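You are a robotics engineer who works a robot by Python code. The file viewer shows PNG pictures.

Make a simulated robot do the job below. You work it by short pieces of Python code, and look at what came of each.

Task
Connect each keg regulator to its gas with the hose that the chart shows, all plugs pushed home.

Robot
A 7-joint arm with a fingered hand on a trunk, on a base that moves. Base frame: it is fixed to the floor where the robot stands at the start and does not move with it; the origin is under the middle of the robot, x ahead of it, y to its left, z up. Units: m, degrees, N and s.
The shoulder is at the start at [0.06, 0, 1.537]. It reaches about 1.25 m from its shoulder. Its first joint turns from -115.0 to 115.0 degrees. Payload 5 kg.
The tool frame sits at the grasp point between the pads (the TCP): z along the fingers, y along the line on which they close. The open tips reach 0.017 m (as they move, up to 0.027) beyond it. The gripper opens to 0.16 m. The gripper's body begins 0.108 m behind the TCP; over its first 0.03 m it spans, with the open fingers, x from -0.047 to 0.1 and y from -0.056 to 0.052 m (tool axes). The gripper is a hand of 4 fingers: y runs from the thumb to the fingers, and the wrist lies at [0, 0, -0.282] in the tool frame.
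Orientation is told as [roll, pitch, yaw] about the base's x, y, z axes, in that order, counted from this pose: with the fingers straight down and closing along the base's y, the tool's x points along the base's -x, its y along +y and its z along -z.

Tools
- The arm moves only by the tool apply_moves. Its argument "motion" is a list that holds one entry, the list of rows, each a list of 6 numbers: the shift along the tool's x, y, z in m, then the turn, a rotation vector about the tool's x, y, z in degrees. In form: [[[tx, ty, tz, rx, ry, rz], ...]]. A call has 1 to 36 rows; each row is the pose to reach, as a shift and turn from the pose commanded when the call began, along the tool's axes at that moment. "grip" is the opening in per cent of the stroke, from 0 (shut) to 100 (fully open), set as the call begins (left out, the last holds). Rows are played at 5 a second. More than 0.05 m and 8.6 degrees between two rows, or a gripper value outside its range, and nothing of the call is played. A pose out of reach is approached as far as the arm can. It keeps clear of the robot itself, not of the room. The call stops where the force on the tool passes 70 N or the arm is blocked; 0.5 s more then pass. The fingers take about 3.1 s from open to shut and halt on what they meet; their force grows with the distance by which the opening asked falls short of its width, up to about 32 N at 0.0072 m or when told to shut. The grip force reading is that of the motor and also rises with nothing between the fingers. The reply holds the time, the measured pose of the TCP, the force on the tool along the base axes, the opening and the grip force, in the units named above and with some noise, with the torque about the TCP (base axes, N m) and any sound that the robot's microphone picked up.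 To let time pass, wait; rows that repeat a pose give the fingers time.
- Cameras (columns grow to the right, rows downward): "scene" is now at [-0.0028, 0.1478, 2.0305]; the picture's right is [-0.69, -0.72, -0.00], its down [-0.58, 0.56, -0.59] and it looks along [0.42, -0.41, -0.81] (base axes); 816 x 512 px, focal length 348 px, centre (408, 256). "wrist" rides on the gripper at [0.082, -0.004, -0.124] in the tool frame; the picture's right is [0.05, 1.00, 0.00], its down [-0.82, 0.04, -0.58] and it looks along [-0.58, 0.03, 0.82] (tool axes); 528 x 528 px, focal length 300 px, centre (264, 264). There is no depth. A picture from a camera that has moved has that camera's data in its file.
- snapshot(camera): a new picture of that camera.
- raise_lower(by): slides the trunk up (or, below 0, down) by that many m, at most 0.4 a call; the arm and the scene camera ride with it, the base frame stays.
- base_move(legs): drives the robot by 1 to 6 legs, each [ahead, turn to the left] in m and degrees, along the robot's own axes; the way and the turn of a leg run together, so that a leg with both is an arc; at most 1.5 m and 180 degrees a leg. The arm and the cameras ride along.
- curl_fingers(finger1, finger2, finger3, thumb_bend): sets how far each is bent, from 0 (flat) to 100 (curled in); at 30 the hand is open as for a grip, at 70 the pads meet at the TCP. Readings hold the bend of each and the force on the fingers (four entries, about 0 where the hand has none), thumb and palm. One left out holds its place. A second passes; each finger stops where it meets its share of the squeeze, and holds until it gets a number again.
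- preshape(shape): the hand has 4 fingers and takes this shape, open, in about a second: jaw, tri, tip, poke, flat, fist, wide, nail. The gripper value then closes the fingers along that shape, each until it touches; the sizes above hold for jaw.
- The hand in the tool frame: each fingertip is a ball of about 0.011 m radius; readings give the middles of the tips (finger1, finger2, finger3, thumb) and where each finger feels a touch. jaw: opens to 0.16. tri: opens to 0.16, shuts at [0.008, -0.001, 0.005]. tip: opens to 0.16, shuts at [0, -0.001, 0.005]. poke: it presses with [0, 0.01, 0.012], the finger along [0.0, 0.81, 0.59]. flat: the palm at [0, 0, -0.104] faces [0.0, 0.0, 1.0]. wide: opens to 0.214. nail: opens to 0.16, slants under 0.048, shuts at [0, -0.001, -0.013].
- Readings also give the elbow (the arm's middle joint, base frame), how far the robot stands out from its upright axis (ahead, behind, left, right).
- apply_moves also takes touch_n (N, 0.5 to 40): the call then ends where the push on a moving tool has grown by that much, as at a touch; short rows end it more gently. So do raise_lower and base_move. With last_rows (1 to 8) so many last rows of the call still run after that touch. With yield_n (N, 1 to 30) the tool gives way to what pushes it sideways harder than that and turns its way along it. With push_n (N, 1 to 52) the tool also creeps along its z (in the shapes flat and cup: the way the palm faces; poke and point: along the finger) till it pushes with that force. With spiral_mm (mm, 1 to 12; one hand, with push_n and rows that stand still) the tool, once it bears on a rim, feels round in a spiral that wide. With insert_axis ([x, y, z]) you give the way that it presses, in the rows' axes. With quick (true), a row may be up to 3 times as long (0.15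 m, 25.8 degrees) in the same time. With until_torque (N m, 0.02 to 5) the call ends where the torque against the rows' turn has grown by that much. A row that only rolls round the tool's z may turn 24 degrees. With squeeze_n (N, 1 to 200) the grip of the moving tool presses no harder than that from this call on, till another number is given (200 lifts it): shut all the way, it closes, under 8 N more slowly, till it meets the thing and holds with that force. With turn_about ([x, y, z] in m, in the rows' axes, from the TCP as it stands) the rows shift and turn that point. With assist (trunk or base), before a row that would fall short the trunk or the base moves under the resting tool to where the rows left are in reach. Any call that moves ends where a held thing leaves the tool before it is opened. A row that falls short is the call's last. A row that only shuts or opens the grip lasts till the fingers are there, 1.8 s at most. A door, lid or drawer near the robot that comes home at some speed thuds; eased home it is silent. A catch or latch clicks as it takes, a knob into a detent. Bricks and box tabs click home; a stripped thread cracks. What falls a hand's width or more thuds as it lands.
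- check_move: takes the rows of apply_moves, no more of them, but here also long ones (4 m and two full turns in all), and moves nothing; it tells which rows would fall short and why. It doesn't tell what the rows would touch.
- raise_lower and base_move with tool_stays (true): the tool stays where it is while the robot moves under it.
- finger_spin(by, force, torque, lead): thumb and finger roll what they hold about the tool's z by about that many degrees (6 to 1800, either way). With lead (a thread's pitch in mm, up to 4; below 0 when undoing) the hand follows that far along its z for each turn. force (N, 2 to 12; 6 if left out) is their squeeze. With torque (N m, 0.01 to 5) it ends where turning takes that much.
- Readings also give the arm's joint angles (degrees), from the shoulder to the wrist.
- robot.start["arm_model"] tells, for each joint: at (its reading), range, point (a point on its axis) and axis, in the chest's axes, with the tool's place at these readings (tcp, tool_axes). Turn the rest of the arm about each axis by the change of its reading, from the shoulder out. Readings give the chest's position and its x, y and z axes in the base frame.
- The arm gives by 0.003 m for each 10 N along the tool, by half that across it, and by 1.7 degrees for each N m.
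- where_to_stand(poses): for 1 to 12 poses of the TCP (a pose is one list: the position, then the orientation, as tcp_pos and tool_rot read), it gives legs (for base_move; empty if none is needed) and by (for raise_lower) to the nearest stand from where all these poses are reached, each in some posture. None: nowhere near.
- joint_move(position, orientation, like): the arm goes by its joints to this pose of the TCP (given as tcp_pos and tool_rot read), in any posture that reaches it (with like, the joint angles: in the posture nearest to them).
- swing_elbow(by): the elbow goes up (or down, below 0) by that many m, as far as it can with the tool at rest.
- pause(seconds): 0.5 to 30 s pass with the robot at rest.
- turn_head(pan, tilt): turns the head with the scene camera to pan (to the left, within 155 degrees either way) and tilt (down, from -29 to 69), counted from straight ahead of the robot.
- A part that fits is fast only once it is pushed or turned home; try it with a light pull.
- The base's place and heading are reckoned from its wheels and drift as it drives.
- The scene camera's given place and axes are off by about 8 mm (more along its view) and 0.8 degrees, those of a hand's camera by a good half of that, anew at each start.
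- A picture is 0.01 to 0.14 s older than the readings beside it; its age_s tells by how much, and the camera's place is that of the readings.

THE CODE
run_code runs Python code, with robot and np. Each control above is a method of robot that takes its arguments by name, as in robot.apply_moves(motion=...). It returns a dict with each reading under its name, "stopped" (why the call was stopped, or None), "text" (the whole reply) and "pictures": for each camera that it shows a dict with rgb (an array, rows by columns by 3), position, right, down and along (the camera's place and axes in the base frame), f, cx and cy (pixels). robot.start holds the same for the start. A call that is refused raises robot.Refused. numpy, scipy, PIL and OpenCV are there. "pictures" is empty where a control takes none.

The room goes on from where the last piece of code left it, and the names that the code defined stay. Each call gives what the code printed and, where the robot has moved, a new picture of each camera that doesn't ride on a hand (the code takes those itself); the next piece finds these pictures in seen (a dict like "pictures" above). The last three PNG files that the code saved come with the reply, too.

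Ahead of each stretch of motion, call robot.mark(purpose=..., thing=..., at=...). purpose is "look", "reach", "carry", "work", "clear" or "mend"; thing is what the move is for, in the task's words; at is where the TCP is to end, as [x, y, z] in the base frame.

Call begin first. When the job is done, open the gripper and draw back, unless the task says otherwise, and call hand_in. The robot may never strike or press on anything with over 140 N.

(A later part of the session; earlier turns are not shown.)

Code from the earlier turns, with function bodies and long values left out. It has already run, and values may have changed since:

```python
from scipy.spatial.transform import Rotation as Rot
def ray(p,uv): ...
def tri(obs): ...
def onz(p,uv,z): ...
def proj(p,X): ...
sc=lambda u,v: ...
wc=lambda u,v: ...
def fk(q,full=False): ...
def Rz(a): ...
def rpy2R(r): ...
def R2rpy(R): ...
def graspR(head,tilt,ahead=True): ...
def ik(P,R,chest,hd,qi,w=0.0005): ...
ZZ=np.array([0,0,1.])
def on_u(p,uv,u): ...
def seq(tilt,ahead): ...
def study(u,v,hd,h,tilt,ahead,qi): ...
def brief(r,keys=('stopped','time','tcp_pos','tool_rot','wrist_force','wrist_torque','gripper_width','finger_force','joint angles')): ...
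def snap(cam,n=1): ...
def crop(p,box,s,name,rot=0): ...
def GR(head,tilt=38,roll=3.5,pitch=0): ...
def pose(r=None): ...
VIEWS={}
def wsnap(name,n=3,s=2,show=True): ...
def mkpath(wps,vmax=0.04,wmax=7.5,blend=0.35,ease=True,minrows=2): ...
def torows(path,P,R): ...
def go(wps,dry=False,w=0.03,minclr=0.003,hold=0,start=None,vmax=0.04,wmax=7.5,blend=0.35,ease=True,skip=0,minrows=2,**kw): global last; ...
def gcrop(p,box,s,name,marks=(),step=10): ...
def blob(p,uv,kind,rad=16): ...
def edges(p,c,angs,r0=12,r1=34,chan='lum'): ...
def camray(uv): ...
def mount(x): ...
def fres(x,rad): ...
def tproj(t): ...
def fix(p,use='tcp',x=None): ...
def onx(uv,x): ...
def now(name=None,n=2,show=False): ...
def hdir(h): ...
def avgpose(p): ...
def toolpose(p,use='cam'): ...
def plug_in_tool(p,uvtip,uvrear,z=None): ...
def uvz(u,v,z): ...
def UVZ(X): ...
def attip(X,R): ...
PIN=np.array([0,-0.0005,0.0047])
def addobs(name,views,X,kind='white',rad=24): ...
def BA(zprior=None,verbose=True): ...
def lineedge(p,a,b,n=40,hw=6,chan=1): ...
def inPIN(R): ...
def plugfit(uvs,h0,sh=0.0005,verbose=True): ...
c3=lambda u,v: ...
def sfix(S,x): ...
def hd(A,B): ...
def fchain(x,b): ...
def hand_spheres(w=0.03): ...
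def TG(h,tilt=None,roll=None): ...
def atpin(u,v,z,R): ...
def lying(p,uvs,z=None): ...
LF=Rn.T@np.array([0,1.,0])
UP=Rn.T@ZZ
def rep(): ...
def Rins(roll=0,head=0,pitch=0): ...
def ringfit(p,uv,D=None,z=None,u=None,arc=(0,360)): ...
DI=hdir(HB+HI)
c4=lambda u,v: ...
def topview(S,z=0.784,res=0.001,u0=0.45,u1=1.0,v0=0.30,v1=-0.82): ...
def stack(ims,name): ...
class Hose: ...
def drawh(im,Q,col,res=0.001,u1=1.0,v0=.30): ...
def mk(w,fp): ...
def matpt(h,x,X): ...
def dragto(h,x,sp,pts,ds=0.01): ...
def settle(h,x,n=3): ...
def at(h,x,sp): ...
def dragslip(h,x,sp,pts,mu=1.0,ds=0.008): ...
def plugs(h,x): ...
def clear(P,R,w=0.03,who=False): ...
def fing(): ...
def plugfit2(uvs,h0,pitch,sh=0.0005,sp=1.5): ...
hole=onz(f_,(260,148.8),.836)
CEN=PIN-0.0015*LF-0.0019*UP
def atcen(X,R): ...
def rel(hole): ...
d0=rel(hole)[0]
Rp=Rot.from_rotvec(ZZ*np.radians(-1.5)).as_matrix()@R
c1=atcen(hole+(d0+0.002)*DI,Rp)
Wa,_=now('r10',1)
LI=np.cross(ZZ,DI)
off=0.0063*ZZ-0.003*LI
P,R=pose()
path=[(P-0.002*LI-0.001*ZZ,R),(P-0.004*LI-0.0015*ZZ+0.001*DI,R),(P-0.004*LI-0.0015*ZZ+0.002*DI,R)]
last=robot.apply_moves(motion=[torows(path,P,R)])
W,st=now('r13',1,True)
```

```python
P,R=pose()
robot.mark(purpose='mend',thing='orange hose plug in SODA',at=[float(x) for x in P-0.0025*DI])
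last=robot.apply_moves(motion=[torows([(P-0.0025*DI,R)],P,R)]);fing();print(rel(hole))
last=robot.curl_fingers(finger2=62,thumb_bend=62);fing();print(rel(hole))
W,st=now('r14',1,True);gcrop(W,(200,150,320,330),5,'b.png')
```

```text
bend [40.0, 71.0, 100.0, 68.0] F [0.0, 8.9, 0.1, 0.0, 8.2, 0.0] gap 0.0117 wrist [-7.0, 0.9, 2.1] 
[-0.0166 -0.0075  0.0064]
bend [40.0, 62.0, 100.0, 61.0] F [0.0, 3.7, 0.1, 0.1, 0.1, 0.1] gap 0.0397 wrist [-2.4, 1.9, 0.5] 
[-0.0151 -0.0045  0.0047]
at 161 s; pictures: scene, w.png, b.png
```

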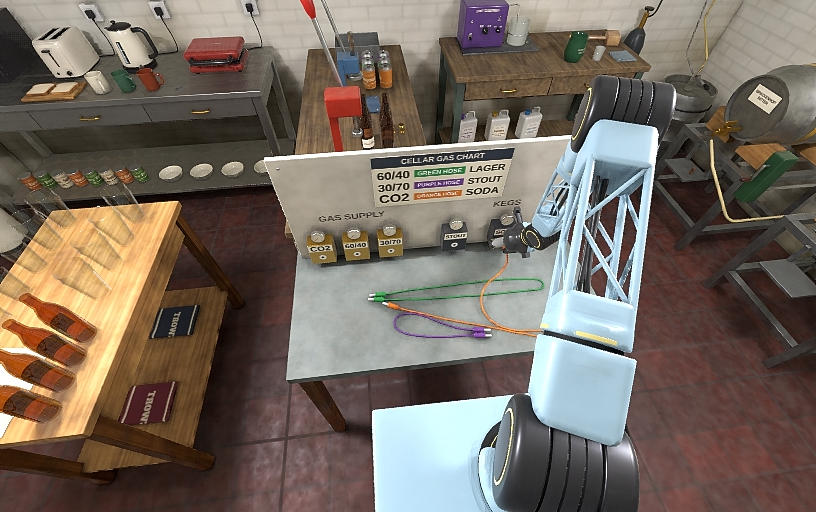

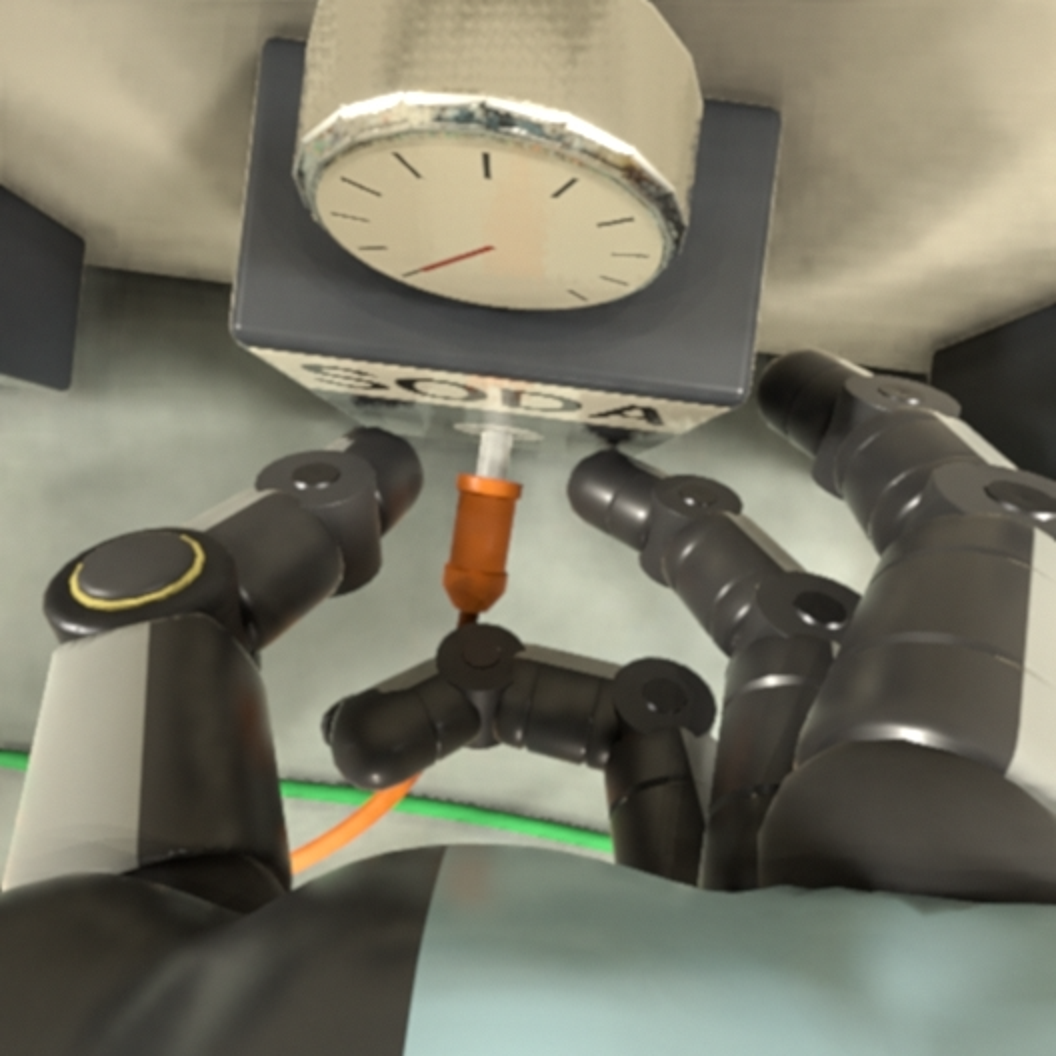

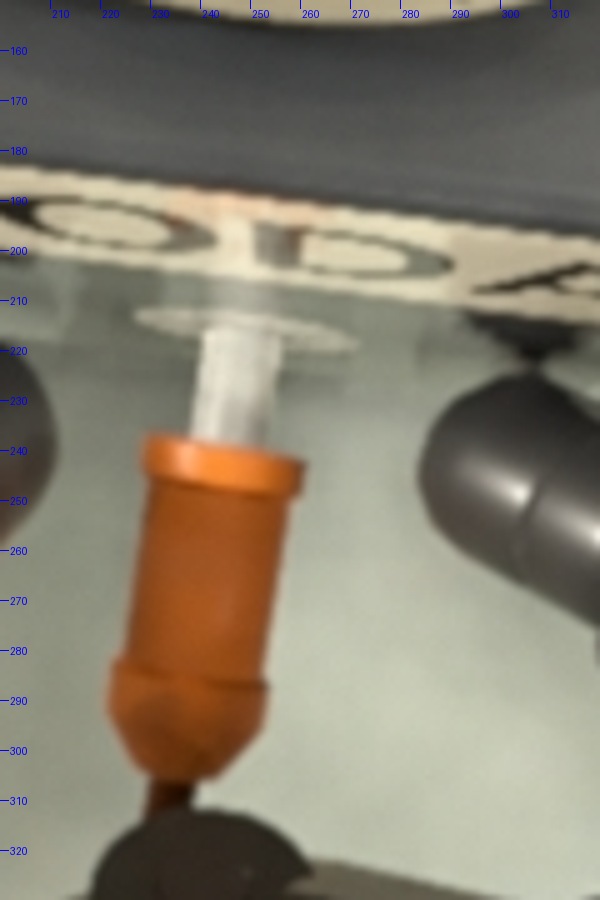

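```python
P,R=pose();f_=fix(W,'avg')
def relp(X,hole):d=X-hole;return np.round([d@DI,d@LI,d[2]],4)
for uv,zz in [((249,216),.836),((243.7,239),.8355),((237.5,290),.834),((234.5,306),.834)]:print(relp(onz(f_,uv,zz),hole))
h2=onz(f_,(249,216),.836);cone=onz(f_,(236.8,295),.834);print('cone',relp(cone,hole))
Rp=R
def atp(X,R):return (X-R@PIN,R)
lat=(relp(h2,hole)[1]+relp(cone,hole)[1])/2
X1=hole+relp(cone,hole)[0]*DI+lat*LI-0.002*ZZ
mid=P+R@PIN-0.012*DI
r=go([atp(mid,Rp),atp(X1,Rp)],start=(P,R),vmax=0.012,w=0.04,minclr=-0.003,squeeze_n=32);fing()
P,R=pose();print('pinch',relp(P+R@PIN,hole),'aim',relp(X1,hole))
W,st=now('r15',2,True);gcrop(W,(200,130,320,310),5,'b.png')
```

```text
[-0.0011  0.0015  0.    ]
[-0.0136  0.0029 -0.0005]
[-0.0414  0.0031 -0.002 ]
[-0.0502  0.0037 -0.002 ]
cone [-0.0441  0.0031 -0.002 ]
5 rows, clearance {'table': 0.0398, 'board/blocks': 0.0039}
{'stopped': None, 'time': 162.8, 'tcp_pos': [0.761, -0.6474, 0.8387], 'tool_rot': [-0.4, 34.5, 172.9], 'wrist_force': [-0.2, 0.4, 0.0], 'wrist_torque': [-0.03, -0.03, -0.02], 'gripper_width': 0.0887, 'finger_force': 0.0, 'joint angles': [22.3, 61.5, -3.6, 106.8, -45.3, -26.9, 109.4]}
bend [40.0, 62.0, 100.0, 62.0] F [0.1, 0.1, 0.0, 0.0, 0.0, 0.1] gap 0.0335 wrist [-0.2, 0.4, 0.0] 
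pinch [-0.044   0.0009 -0.0012] aim [-0.0441  0.0023 -0.002 ]
at 163 s; pictures: scene, w.png, b.png
```

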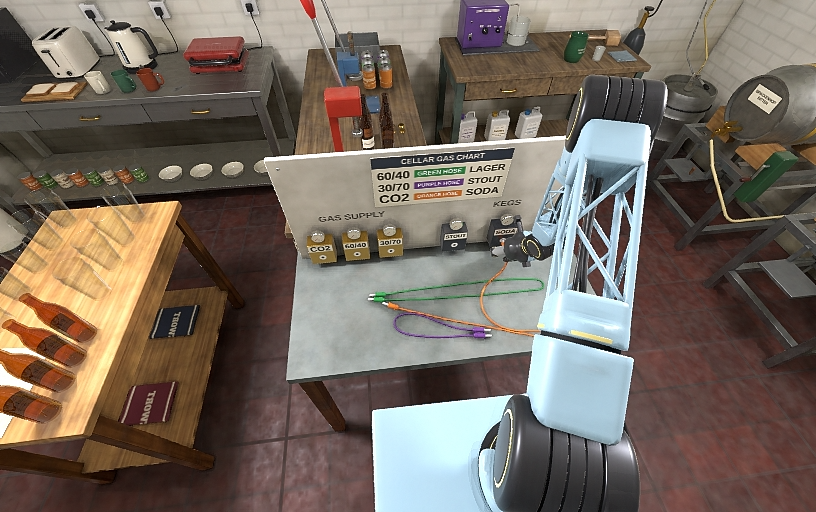

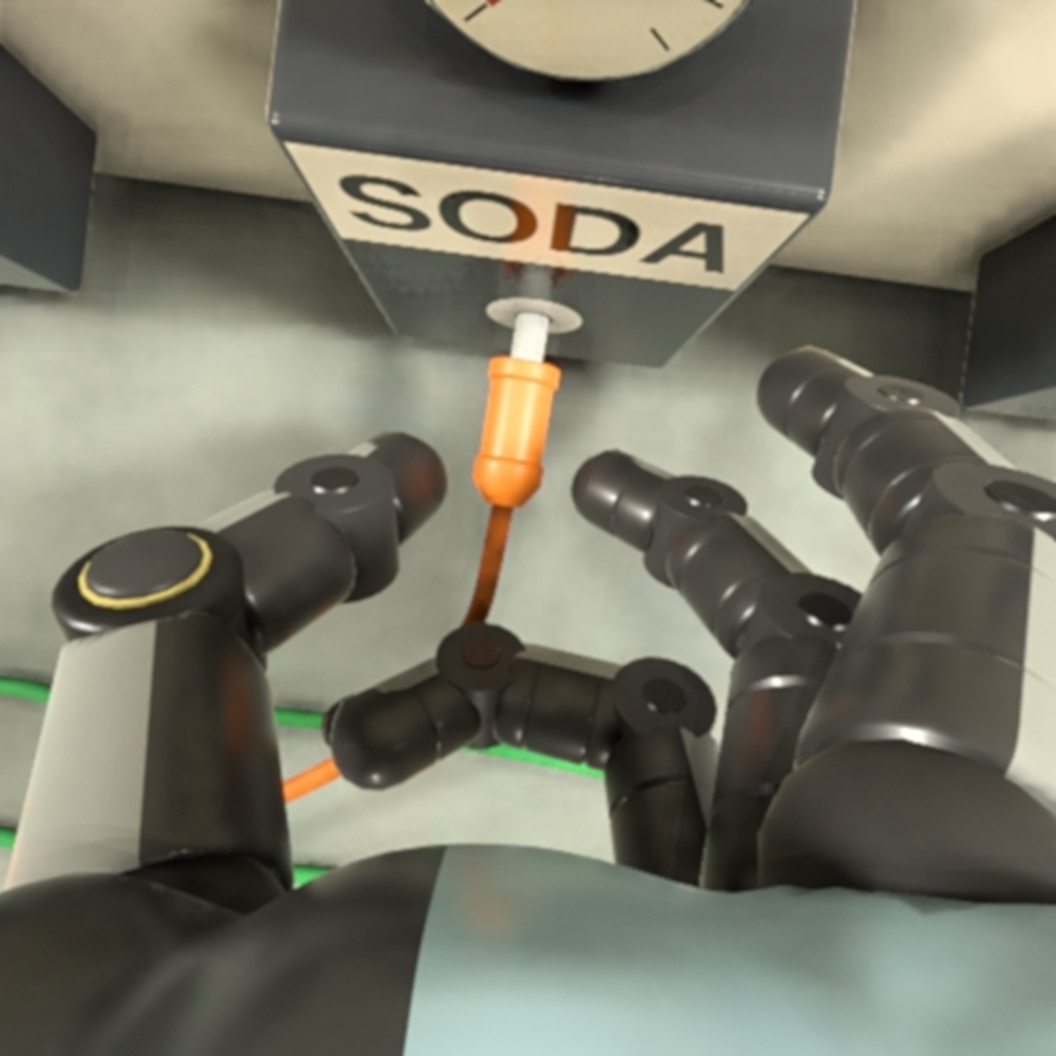

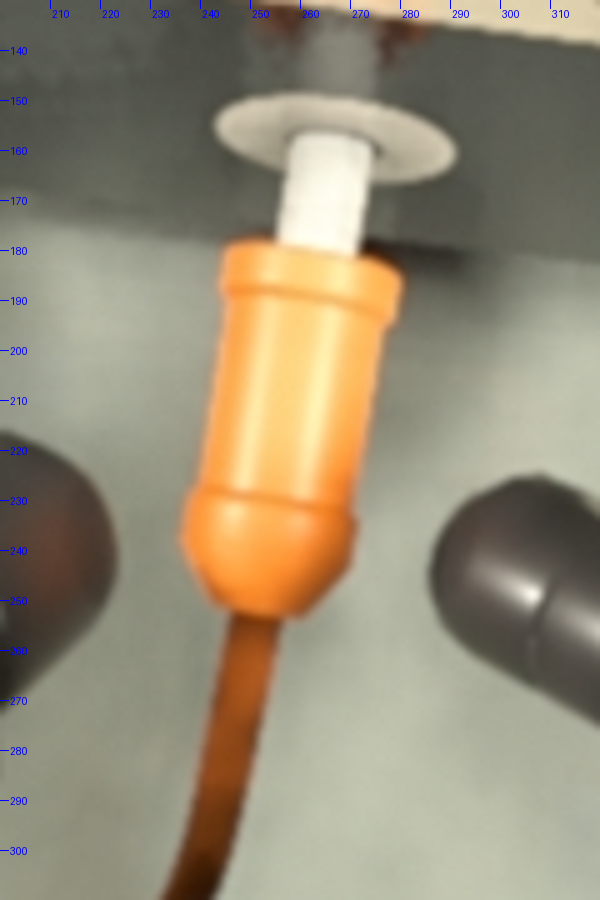

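```python
fa,fb=fix(VIEWS['r14'],'avg'),fix(VIEWS['r15'],'avg')
def tri2(pa,ua,pb,ub):
    A=np.zeros((3,3));b=np.zeros(3)
    for p_,u_ in ((pa,ua),(pb,ub)):
        o,d=ray(p_,u_);d=d/np.linalg.norm(d);M=np.eye(3)-np.outer(d,d);A+=M;b+=M@o
    return np.linalg.solve(A,b)
for ua,ub in [((249,216),(267,157.6)),((238.5,284.3),(254.5,230.7)),((234.5,306),(251.3,253))]:print(relp(tri2(fa,ua,fb,ub),hole),relp(onz(fb,ub,.835),hole))
P,R=pose()
X2=hole-0.0495*DI+0.0012*LI-0.0012*ZZ
r=go([atp(X2,Rp)],start=(P,R),vmax=0.006,w=0.034);P,R=pose();print(relp(P+R@PIN,hole))
last=robot.curl_fingers(finger2=68.5,thumb_bend=68.5);fing();P,R=pose();print(relp(P+R@PIN,hole))
Wa,_=now('r16',1);gcrop(Wa,(200,130,320,310),5,'a.png')
```

```text
[-0.0023  0.0006  0.0075] [ 0.0005 -0.     -0.001 ]
[-0.0378  0.0022  0.0036] [-0.0375  0.0018 -0.001 ]
[-0.0491  0.0026  0.0059] [-0.049  0.002 -0.001]
3 rows, clearance {'table': 0.0406, 'board/blocks': 0.0157}
{'stopped': None, 'time': 163.7, 'tcp_pos': [0.7553, -0.6453, 0.8381], 'tool_rot': [-0.3, 34.4, 172.8], 'wrist_force': [0.2, 1.1, -0.4], 'wrist_torque': [0.0, -0.02, -0.01], 'gripper_width': 0.0887, 'finger_force': 0.2, 'joint angles': [22.4, 61.4, -3.8, 107.3, -45.1, -27.3, 109.0]}
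[-0.05    0.0019 -0.0018]
bend [40.0, 67.0, 100.0, 69.0] F [0.0, 3.4, 0.0, 0.0, 4.5, 0.1] gap 0.0099 wrist [-1.4, 0.6, 0.4] 
[-0.0502  0.002  -0.0017]
at 165 s; pictures: scene, a.png
```

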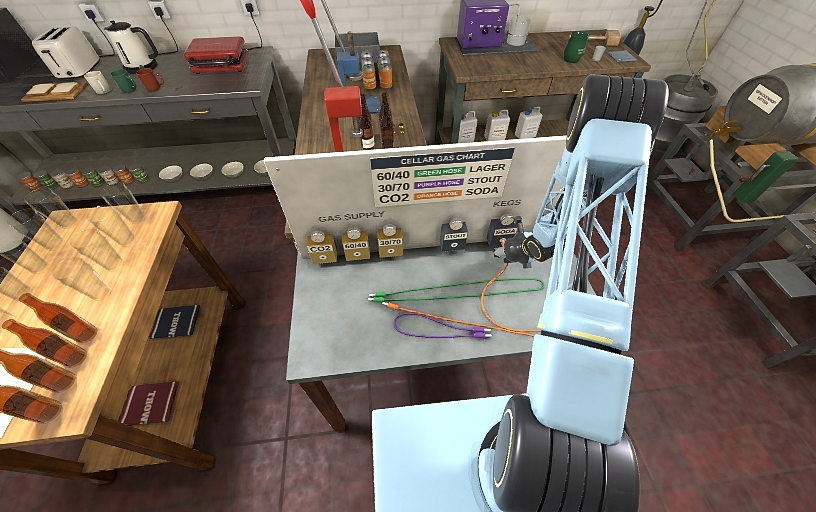

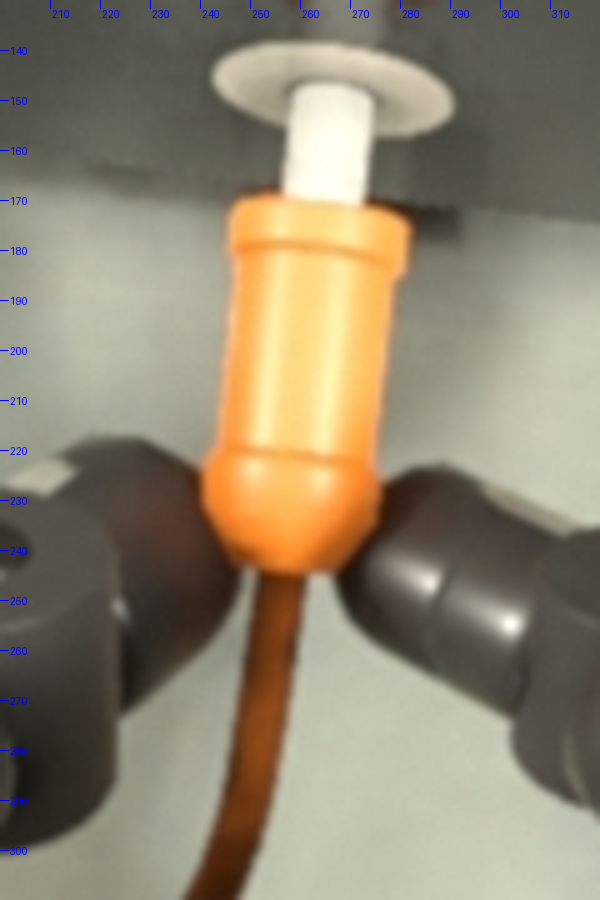

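```python
P,R=pose();X=P+R@PIN
robot.mark(purpose='work',thing='orange hose plug into SODA',at=[float(x) for x in P+0.013*DI])
path=[(P+d*DI+min(d/0.012,1)*0.0015*ZZ,R) for d in np.arange(0.002,0.0221,0.002)]
last=robot.apply_moves(motion=[torows(path,P,R)],touch_n=26);brief(last);fing();P,R=pose();print(relp(P+R@PIN,hole));print([l for l in last['text'].split('\n') if 'sound' in l or 'click' in l])
W,st=now('r17',1,True);gcrop(W,(200,130,320,310),5,'b.png')
```

```text
{'stopped': None, 'time': 167.8, 'tcp_pos': [0.7736, -0.6486, 0.8391], 'tool_rot': [-0.4, 34.1, 172.6], 'wrist_force': [-5.2, 4.8, -0.4], 'wrist_torque': [-0.02, 0.0, 0.03], 'gripper_width': 0.074, 'finger_force': 4.7, 'joint angles': [22.9, 61.9, -2.1, 104.7, -46.2, -24.5, 110.5]}
bend [40.0, 66.0, 100.0, 70.0] F [0.1, 2.8, 0.0, 0.0, 6.8, 0.0] gap 0.0097 wrist [-5.2, 4.8, -0.4] 
[-0.0314  0.0021 -0.0008]
[]
at 168 s; pictures: scene, w.png, b.png
```

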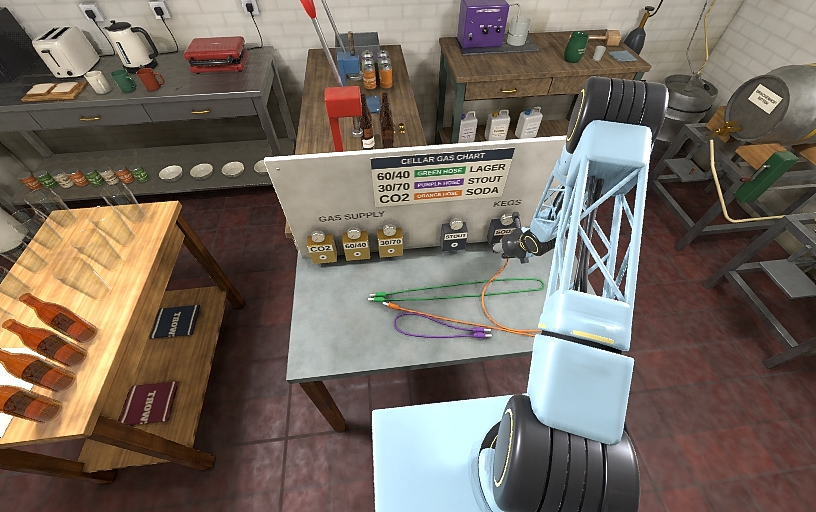

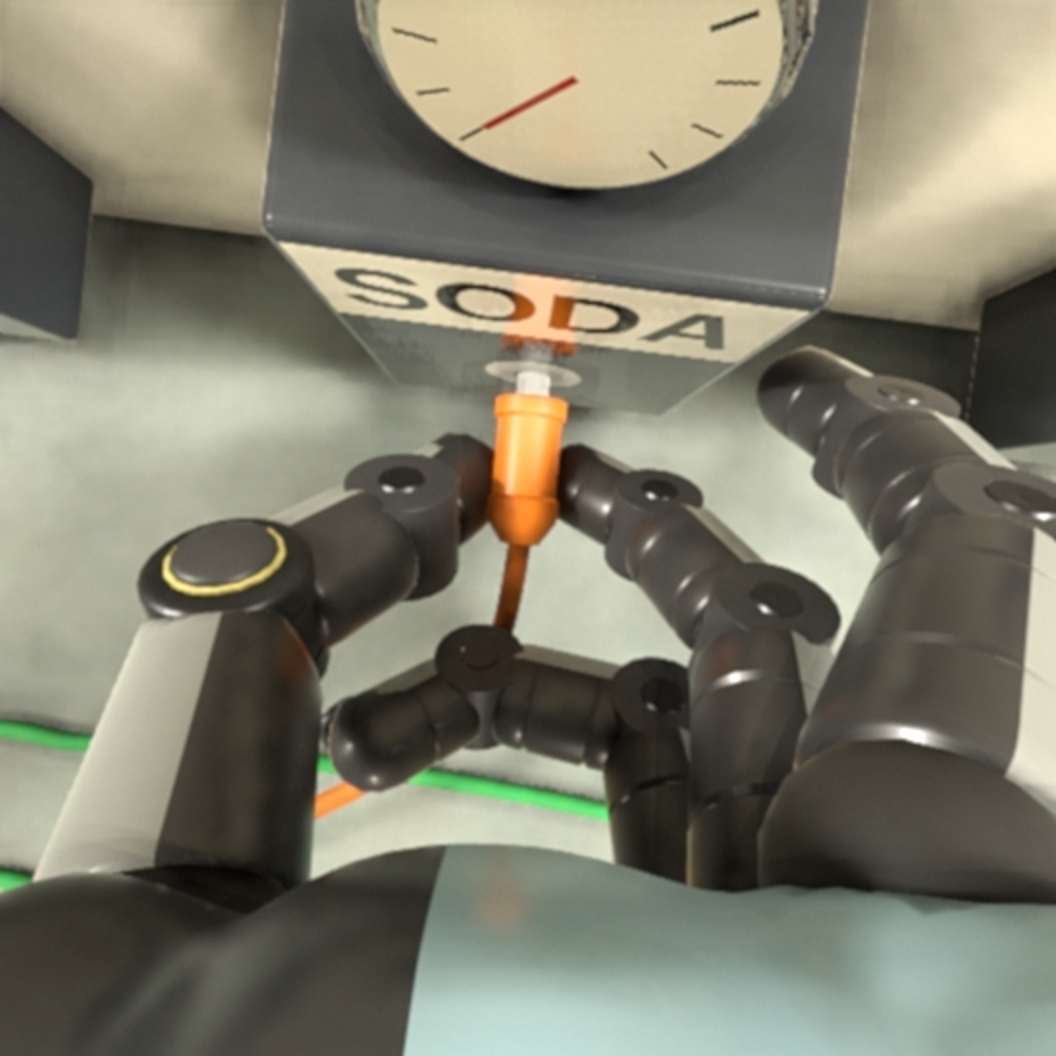

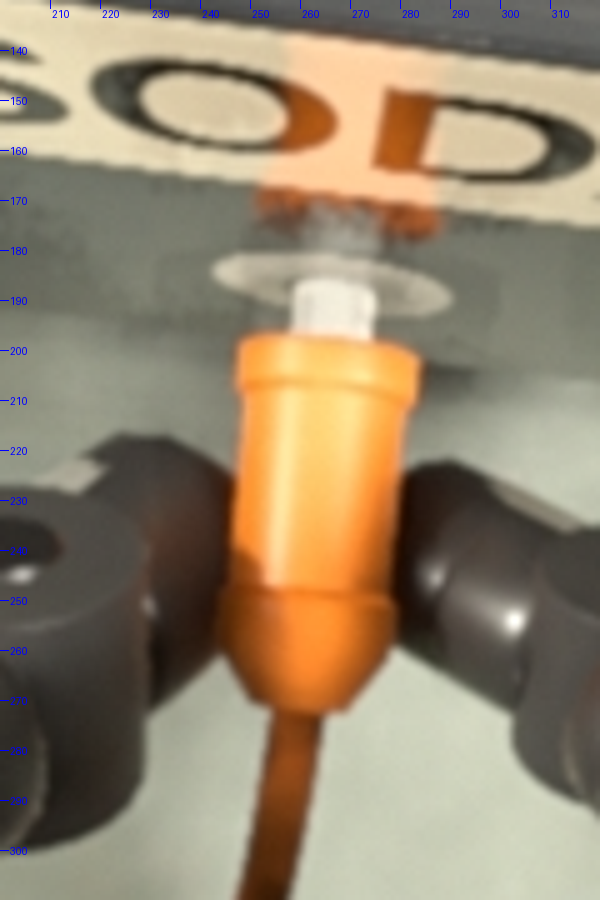

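```python
ZS=0.842
f_=fix(W,'avg');hole=onz(f_,(266.2,186.7),ZS);print('hole',UVZ(hole))
for nm,uv in [('r7',(260,148.8)),('r14',(249,216)),('r15',(267,157.6)),('r16',(266.6,147.7))]:print(nm,UVZ(onz(fix(VIEWS[nm],'avg'),uv,ZS)))
fl=onz(f_,(265.5,199),ZS);print('flange',relp(fl,hole),'cone',relp(onz(f_,(261.3,257),ZS),hole))
last=robot.curl_fingers(finger2=63,thumb_bend=63);fing()
P,R=pose();print(relp(P+R@PIN,hole))
X3=hole+(relp(fl,hole)[0]-0.0265)*DI+0.0002*LI
robot.mark(purpose='mend',thing='orange hose plug in SODA',at=[float(x) for x in atp(X3,Rp)[0]])
r=go([atp(X3,Rp)],start=(P,R),vmax=0.005,w=0.03,minclr=0.0);P,R=pose();print(relp(P+R@PIN,hole),relp(X3,hole))
Wa,_=now('r18',1);gcrop(Wa,(200,130,320,310),5,'a.png')
```

```text
hole [ 0.9198 -0.479   0.842 ]
r7 [ 0.9202 -0.4792  0.842 ]
r14 [ 0.9211 -0.4779  0.842 ]
r15 [ 0.9212 -0.4792  0.842 ]
r16 [ 0.92   -0.4782  0.842 ]
flange [-0.006  -0.0004  0.    ] cone [-0.0344 -0.0017  0.    ]
bend [40.0, 63.0, 100.0, 62.0] F [0.1, 0.1, 0.0, 0.0, 0.0, 0.1] gap 0.0319 wrist [-0.1, -0.2, -0.1] 
[-0.0262  0.0003 -0.0061]
4 rows, clearance {'table': 0.0429, 'board/blocks': 0.0137}
{'stopped': None, 'time': 170.6, 'tcp_pos': [0.771, -0.6483, 0.8465], 'tool_rot': [-0.4, 34.2, 172.7], 'wrist_force': [-0.6, 0.1, -0.4], 'wrist_torque': [0.03, -0.01, -0.01], 'gripper_width': 0.0866, 'finger_force': 0.0, 'joint angles': [23.0, 60.9, -2.2, 105.8, -46.2, -24.8, 110.1]}
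[-0.0308  0.0018  0.0006] [-0.0325  0.0002  0.    ]
at 171 s; pictures: scene, a.png
```

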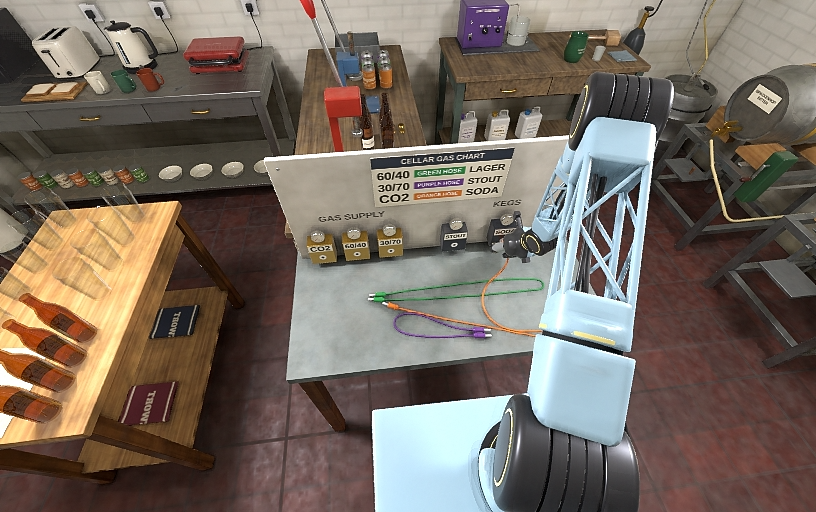

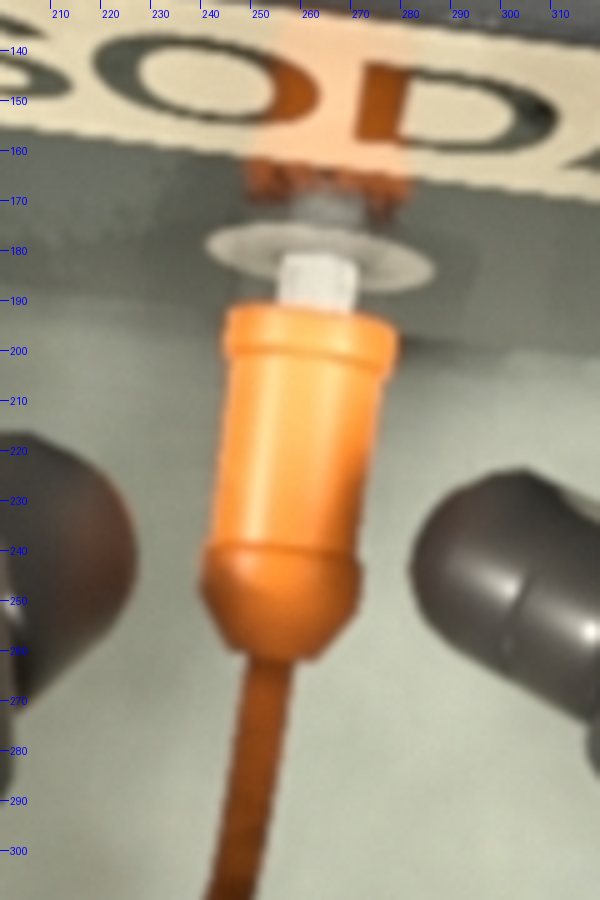

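```python
def sounds():return [l for l in last['text'].split('\n') if 'sound' in l or 'click' in l or 'heard' in l]
last=robot.curl_fingers(finger2=68.5,thumb_bend=68.5);fing()
Wa,_=now('r19',1)
P,R=pose();print(relp(P+R@PIN,hole))
robot.mark(purpose='work',thing='orange hose plug into SODA',at=[float(x) for x in P+0.006*DI])
path=[(P+d*DI-min(d/0.004,1)*0.001*LI,R) for d in np.arange(0.002,0.0141,0.002)]
last=robot.apply_moves(motion=[torows(path,P,R)],touch_n=22);brief(last);fing();P,R=pose();print(relp(P+R@PIN,hole),sounds())
W,st=now('r20',1,True);gcrop(Wa,(200,130,320,310),5,'a.png');gcrop(W,(200,130,320,310),5,'b.png')
```

```text
bend [40.0, 66.0, 100.0, 68.0] F [0.0, 11.4, 0.1, 0.0, 12.0, 0.0] gap 0.012 wrist [-2.1, 0.3, -0.6] 
[-0.031   0.002   0.0005]
{'stopped': None, 'time': 173.8, 'tcp_pos': [0.7828, -0.6506, 0.8451], 'tool_rot': [-0.4, 34.1, 172.8], 'wrist_force': [-3.0, 3.8, 0.6], 'wrist_torque': [-0.02, 0.01, 0.03], 'gripper_width': 0.0773, 'finger_force': 5.4, 'joint angles': [22.9, 61.3, -1.8, 104.0, -47.9, -23.5, 112.2]}
bend [40.0, 65.0, 100.0, 67.0] F [0.0, 3.7, 0.0, 0.0, 7.2, 0.1] gap 0.014 wrist [-3.0, 3.8, 0.6] 
[-0.0188  0.0017 -0.0008] []
at 174 s; pictures: scene, w.png, a.png, b.png
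```

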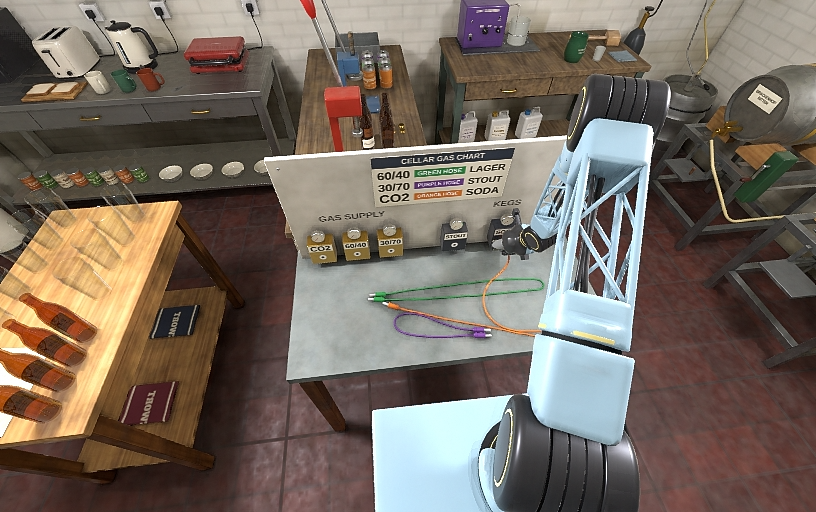

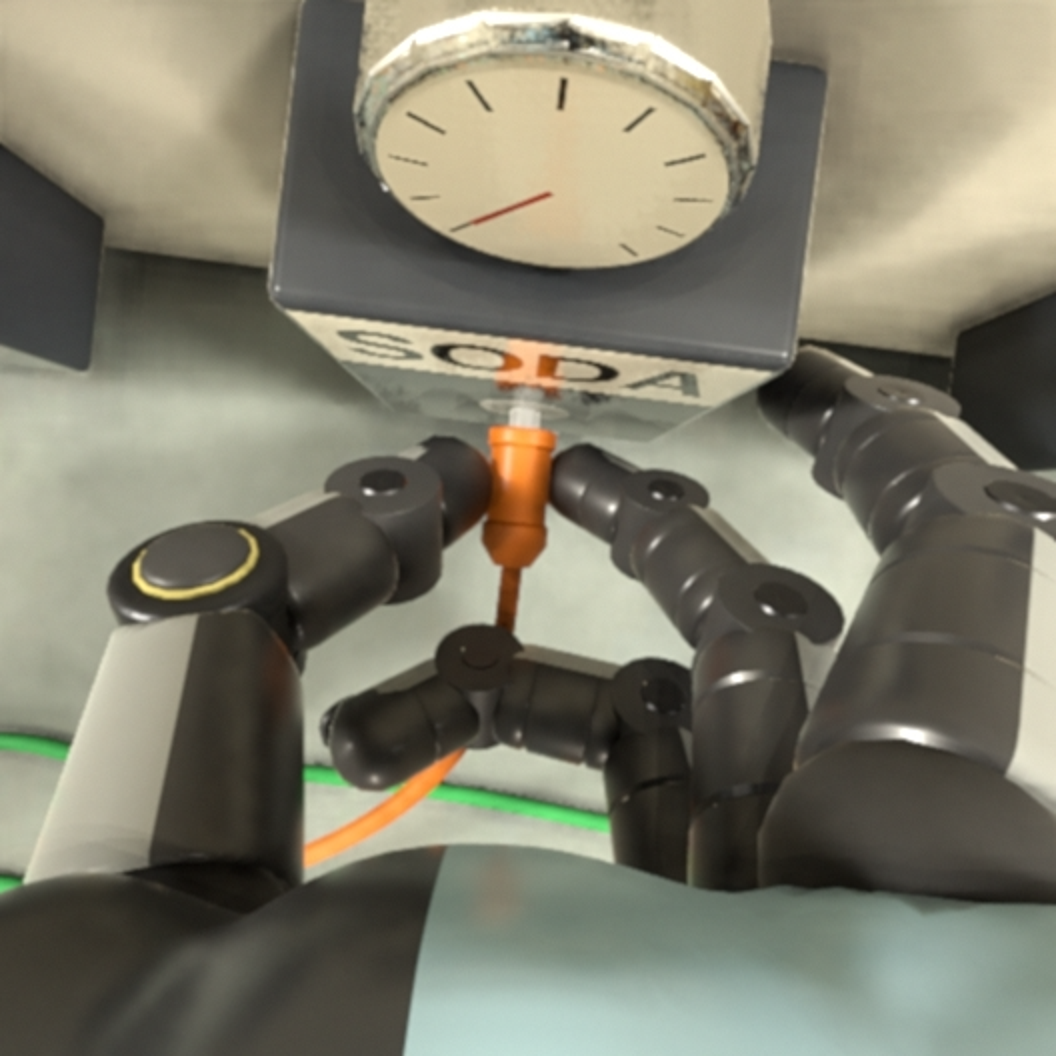

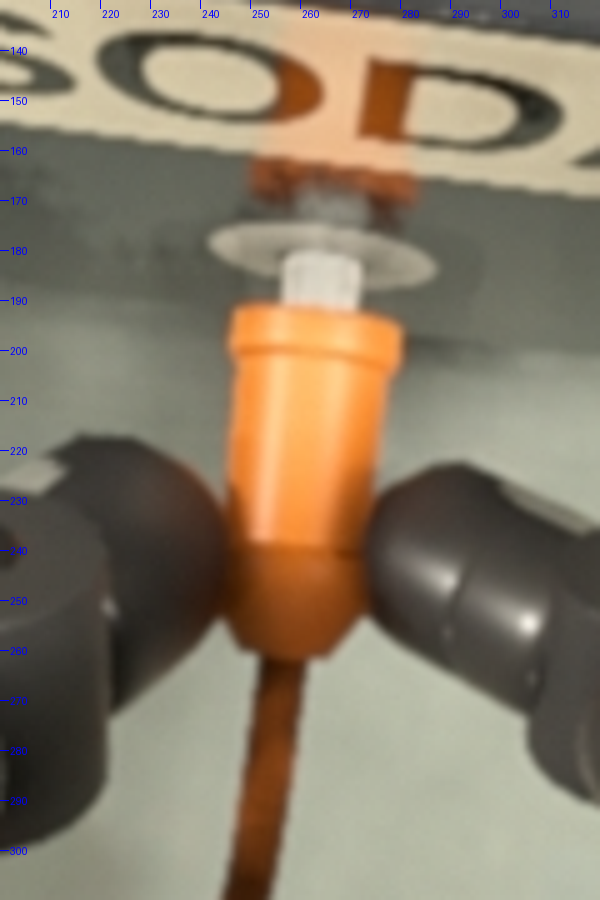

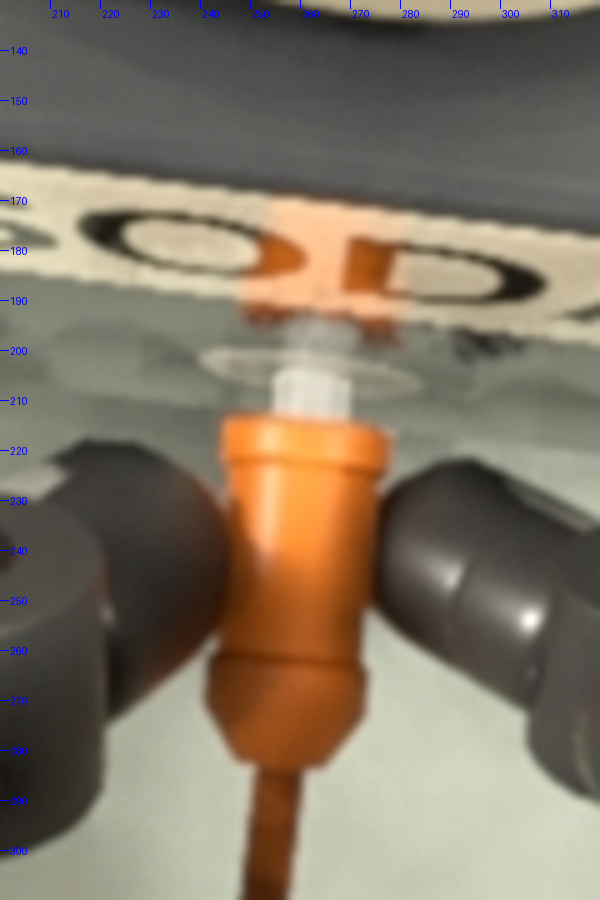

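```python
print(last['text']);print(last.keys())
last=robot.curl_fingers(finger2=63.5,thumb_bend=63.5);fing()
P,R=pose();print(relp(P+R@PIN,hole))
X4=hole-0.0505*DI-0.0008*LI+0.0*ZZ
robot.mark(purpose='mend',thing='orange hose plug in SODA',at=[float(x) for x in atp(X4,Rp)[0]])
r=go([atp(X4,Rp)],start=(P,R),vmax=0.012,w=0.03,minclr=0.0);P,R=pose();print(relp(P+R@PIN,hole),relp(X4,hole))
last=robot.curl_fingers(finger2=68.5,thumb_bend=68.5);fing();P,R=pose();print(relp(P+R@PIN,hole))
Wa,_=now('r21',1);gcrop(Wa,(200,110,320,290),5,'a.png')
```

```text
time: 173.8
tcp_pos: [0.7828, -0.6506, 0.8451]
tool_rot: [-0.4, 34.1, 172.8]
wrist_force: [-3.0, 3.8, 0.6]
wrist_torque: [-0.02, 0.01, 0.03]
gripper_width: 0.0773
finger_force: 5.4
shape: fingers
bend: [40.0, 65.0, 100.0, 67.0]
finger forces: [0.0, 3.7, 0.0, 0.0, 7.2, 0.1]
fingertips: [[0.0292, 0.0699, 0.0064], [0.0, 0.0188, 0.0088], [-0.0295, -0.0247, -0.0531], [0.0005, -0.0172, 0.004]]
touch: [-, [0.0013, 0.0101, 0.0079], -, [-0.0009, -0.0072, 0.0039]]
joint angles: [22.9, 61.3, -1.8, 104.0, -47.9, -23.5, 112.2]
elbow: [0.5034, -0.5321, 1.5156]
joints allow a turn about the tool's z of: [230.0, -290.0]
trunk travel left (down, up): [-0.667, 0.323]
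robot x, y, heading: [0.0691, -0.2527, -11.8]
stands out: [0.831, 0.31, 0.35, 0.35]
chest position: [0.0701, -0.2559, 1.3128]
chest axes: [[0.9787, -0.2055, 0.0], [0.2055, 0.9787, -0.0002], [0.0, 0.0002, 1.0]]
head pan, tilt: [-5.1, 52.0]
stops so far: 1, the hardest at 79 N
dict_keys(['stopped', 'text', 'time', 'tcp_pos', 'tool_rot', 'wrist_force', 'wrist_torque', 'gripper_width', 'finger_force', 'shape', 'bend', 'finger forces', 'fingertips', 'touch', 'joint angles', 'elbow', "joints allow a turn about the tool's z of", 'trunk travel left (down, up)', 'robot x, y, heading', 'stands out', 'chest position', 'chest axes', 'head pan, tilt', 'stops so far', 'pictures'])
bend [40.0, 63.0, 100.0, 62.0] F [0.1, 0.0, 0.0, 0.0, 0.0, 0.0] gap 0.0298 wrist [0.2, 0.8, 0.6] 
[-0.0174  0.0003 -0.0003]
5 rows, clearance {'table': 0.0475, 'board/blocks': 0.0102}
{'stopped': None, 'time': 176.2, 'tcp_pos': [0.75, -0.6467, 0.8468], 'tool_rot': [-0.3, 34.5, 172.6], 'wrist_force': [-0.3, -0.8, 0.1], 'wrist_torque': [-0.04, 0.0, -0.01], 'gripper_width': 0.0862, 'finger_force': 0.0, 'joint angles': [22.9, 60.3, -3.6, 108.3, -45.5, -27.1, 109.0]}
[-0.0517 -0.0006  0.0009] [-0.0505 -0.0008  0.    ]
bend [40.0, 68.0, 100.0, 68.0] F [0.0, 0.0, 0.1, 0.0, 0.1, 0.1] gap 0.0097 wrist [-1.1, 0.4, 0.8] 
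[-0.0517 -0.0006  0.0005]
at 177 s; pictures: scene, a.png
```

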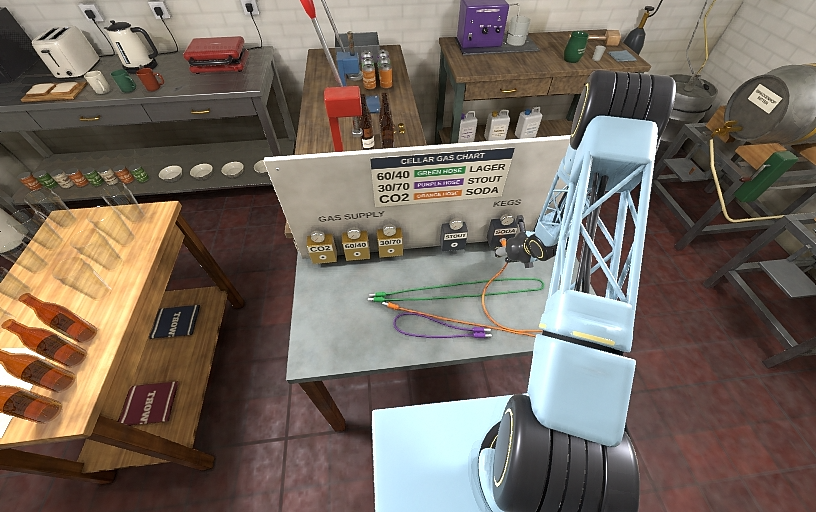

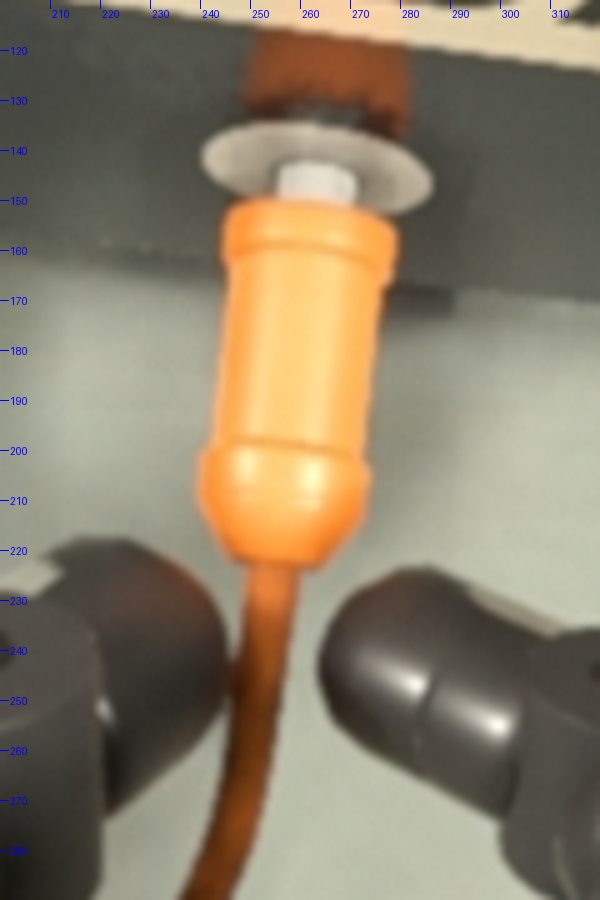

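```python
last=robot.curl_fingers(finger2=70,thumb_bend=70);fing()
P,R=pose();print(relp(P+R@PIN,hole))
robot.mark(purpose='work',thing='orange hose plug into SODA',at=[float(x) for x in P+0.012*DI])
path=[(P+d*DI+min(d/0.004,1)*(0.0005*LI-0.0005*ZZ)-max(d-0.012,0)*0.15*ZZ,R) for d in np.arange(0.002,0.0221,0.002)]
last=robot.apply_moves(motion=[torows(path,P,R)],touch_n=28);brief(last);fing();P,R=pose();print(relp(P+R@PIN,hole),sounds(),last['touch'])
W,st=now('r22',1,True);gcrop(W,(200,110,320,290),5,'b.png')
```

```text
bend [40.0, 69.0, 100.0, 70.0] F [0.0, 0.0, 0.0, 0.1, 0.1, 0.0] gap 0.0049 wrist [-0.9, 1.5, -0.4] 
[-0.052  -0.0004  0.0007]
{'stopped': None, 'time': 180.7, 'tcp_pos': [0.769, -0.6483, 0.8447], 'tool_rot': [-0.4, 34.2, 172.5], 'wrist_force': [-11.7, 5.3, 1.4], 'wrist_torque': [-0.01, 0.06, 0.06], 'gripper_width': 0.0745, 'finger_force': 11.2, 'joint angles': [23.2, 61.1, -2.1, 105.7, -46.3, -24.7, 110.1]}
bend [40.0, 68.0, 100.0, 70.0] F [0.0, 9.4, 0.0, 0.0, 13.8, 0.0] gap 0.0071 wrist [-11.7, 5.3, 1.4] 
[-0.0327  0.0014 -0.0012] [] [None, [0.002, 0.0105, 0.0075], None, [0.0022, -0.0086, 0.0067]]
at 181 s; pictures: scene, w.png, b.png
```

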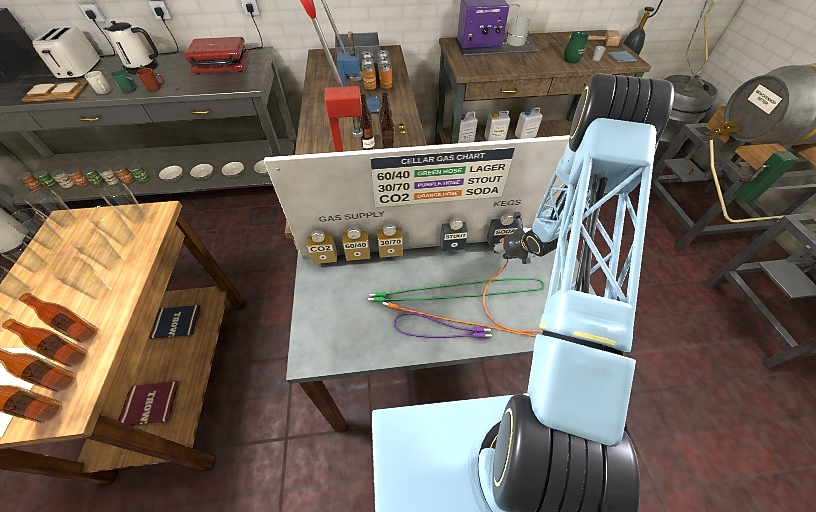

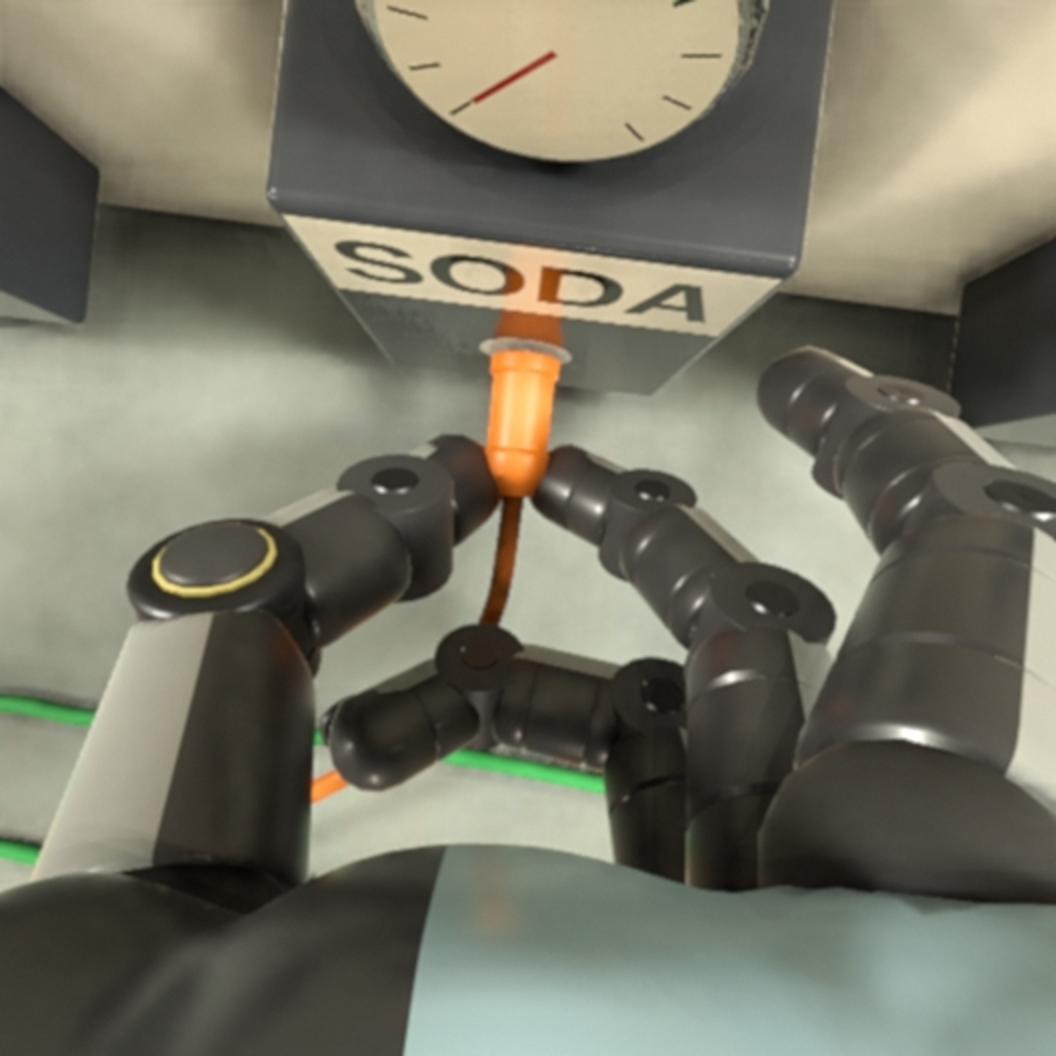

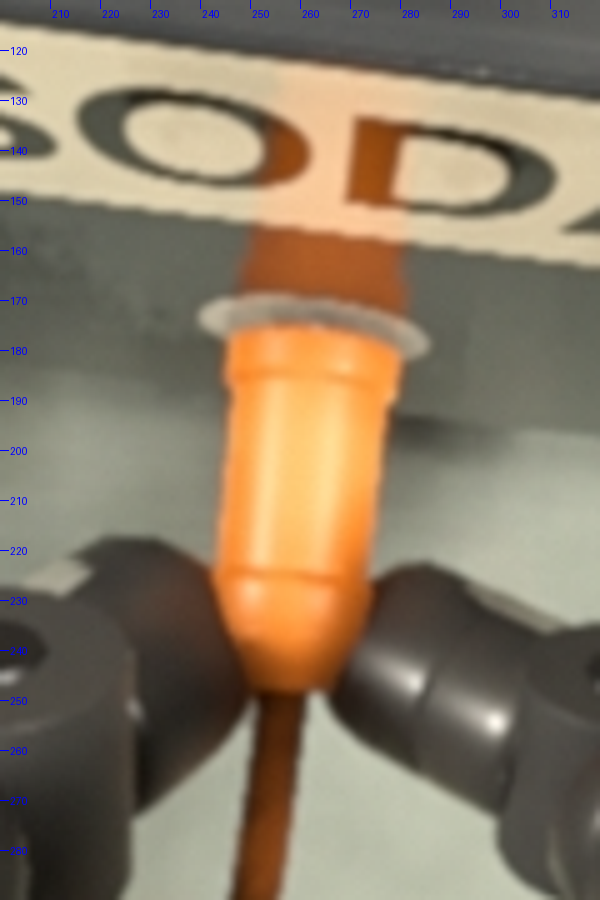

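```python
P,R=pose()
path=[(P+d*DI-min(d/0.002,1)*0.001*LI-d*0.15*ZZ,R) for d in np.arange(0.0015,0.0061,0.0015)]
last=robot.apply_moves(motion=[torows(path,P,R)],touch_n=14);brief(last);fing();P,R=pose();print(relp(P+R@PIN,hole),sounds(),last['touch'])
W,st=now('r23',1,True);gcrop(W,(200,110,320,290),5,'b.png')
```

```text
{'stopped': None, 'time': 181.8, 'tcp_pos': [0.7707, -0.651, 0.8418], 'tool_rot': [-0.4, 34.0, 172.7], 'wrist_force': [-20.5, 9.3, 3.8], 'wrist_torque': [0.02, 0.05, 0.09], 'gripper_width': 0.0759, 'finger_force': 17.5, 'joint angles': [23.0, 61.5, -2.4, 105.0, -47.4, -24.6, 111.2]}
bend [40.0, 69.0, 100.0, 69.0] F [0.0, 12.3, 0.0, 0.0, 22.1, 0.0] gap 0.0058 wrist [-20.5, 9.3, 3.8] 
[-0.0306 -0.0009 -0.0041] ['heard: snap'] [None, [0.0023, 0.0088, 0.0073], None, [0.0031, -0.0099, 0.0066]]
at 182 s; pictures: scene, w.png, b.png
```

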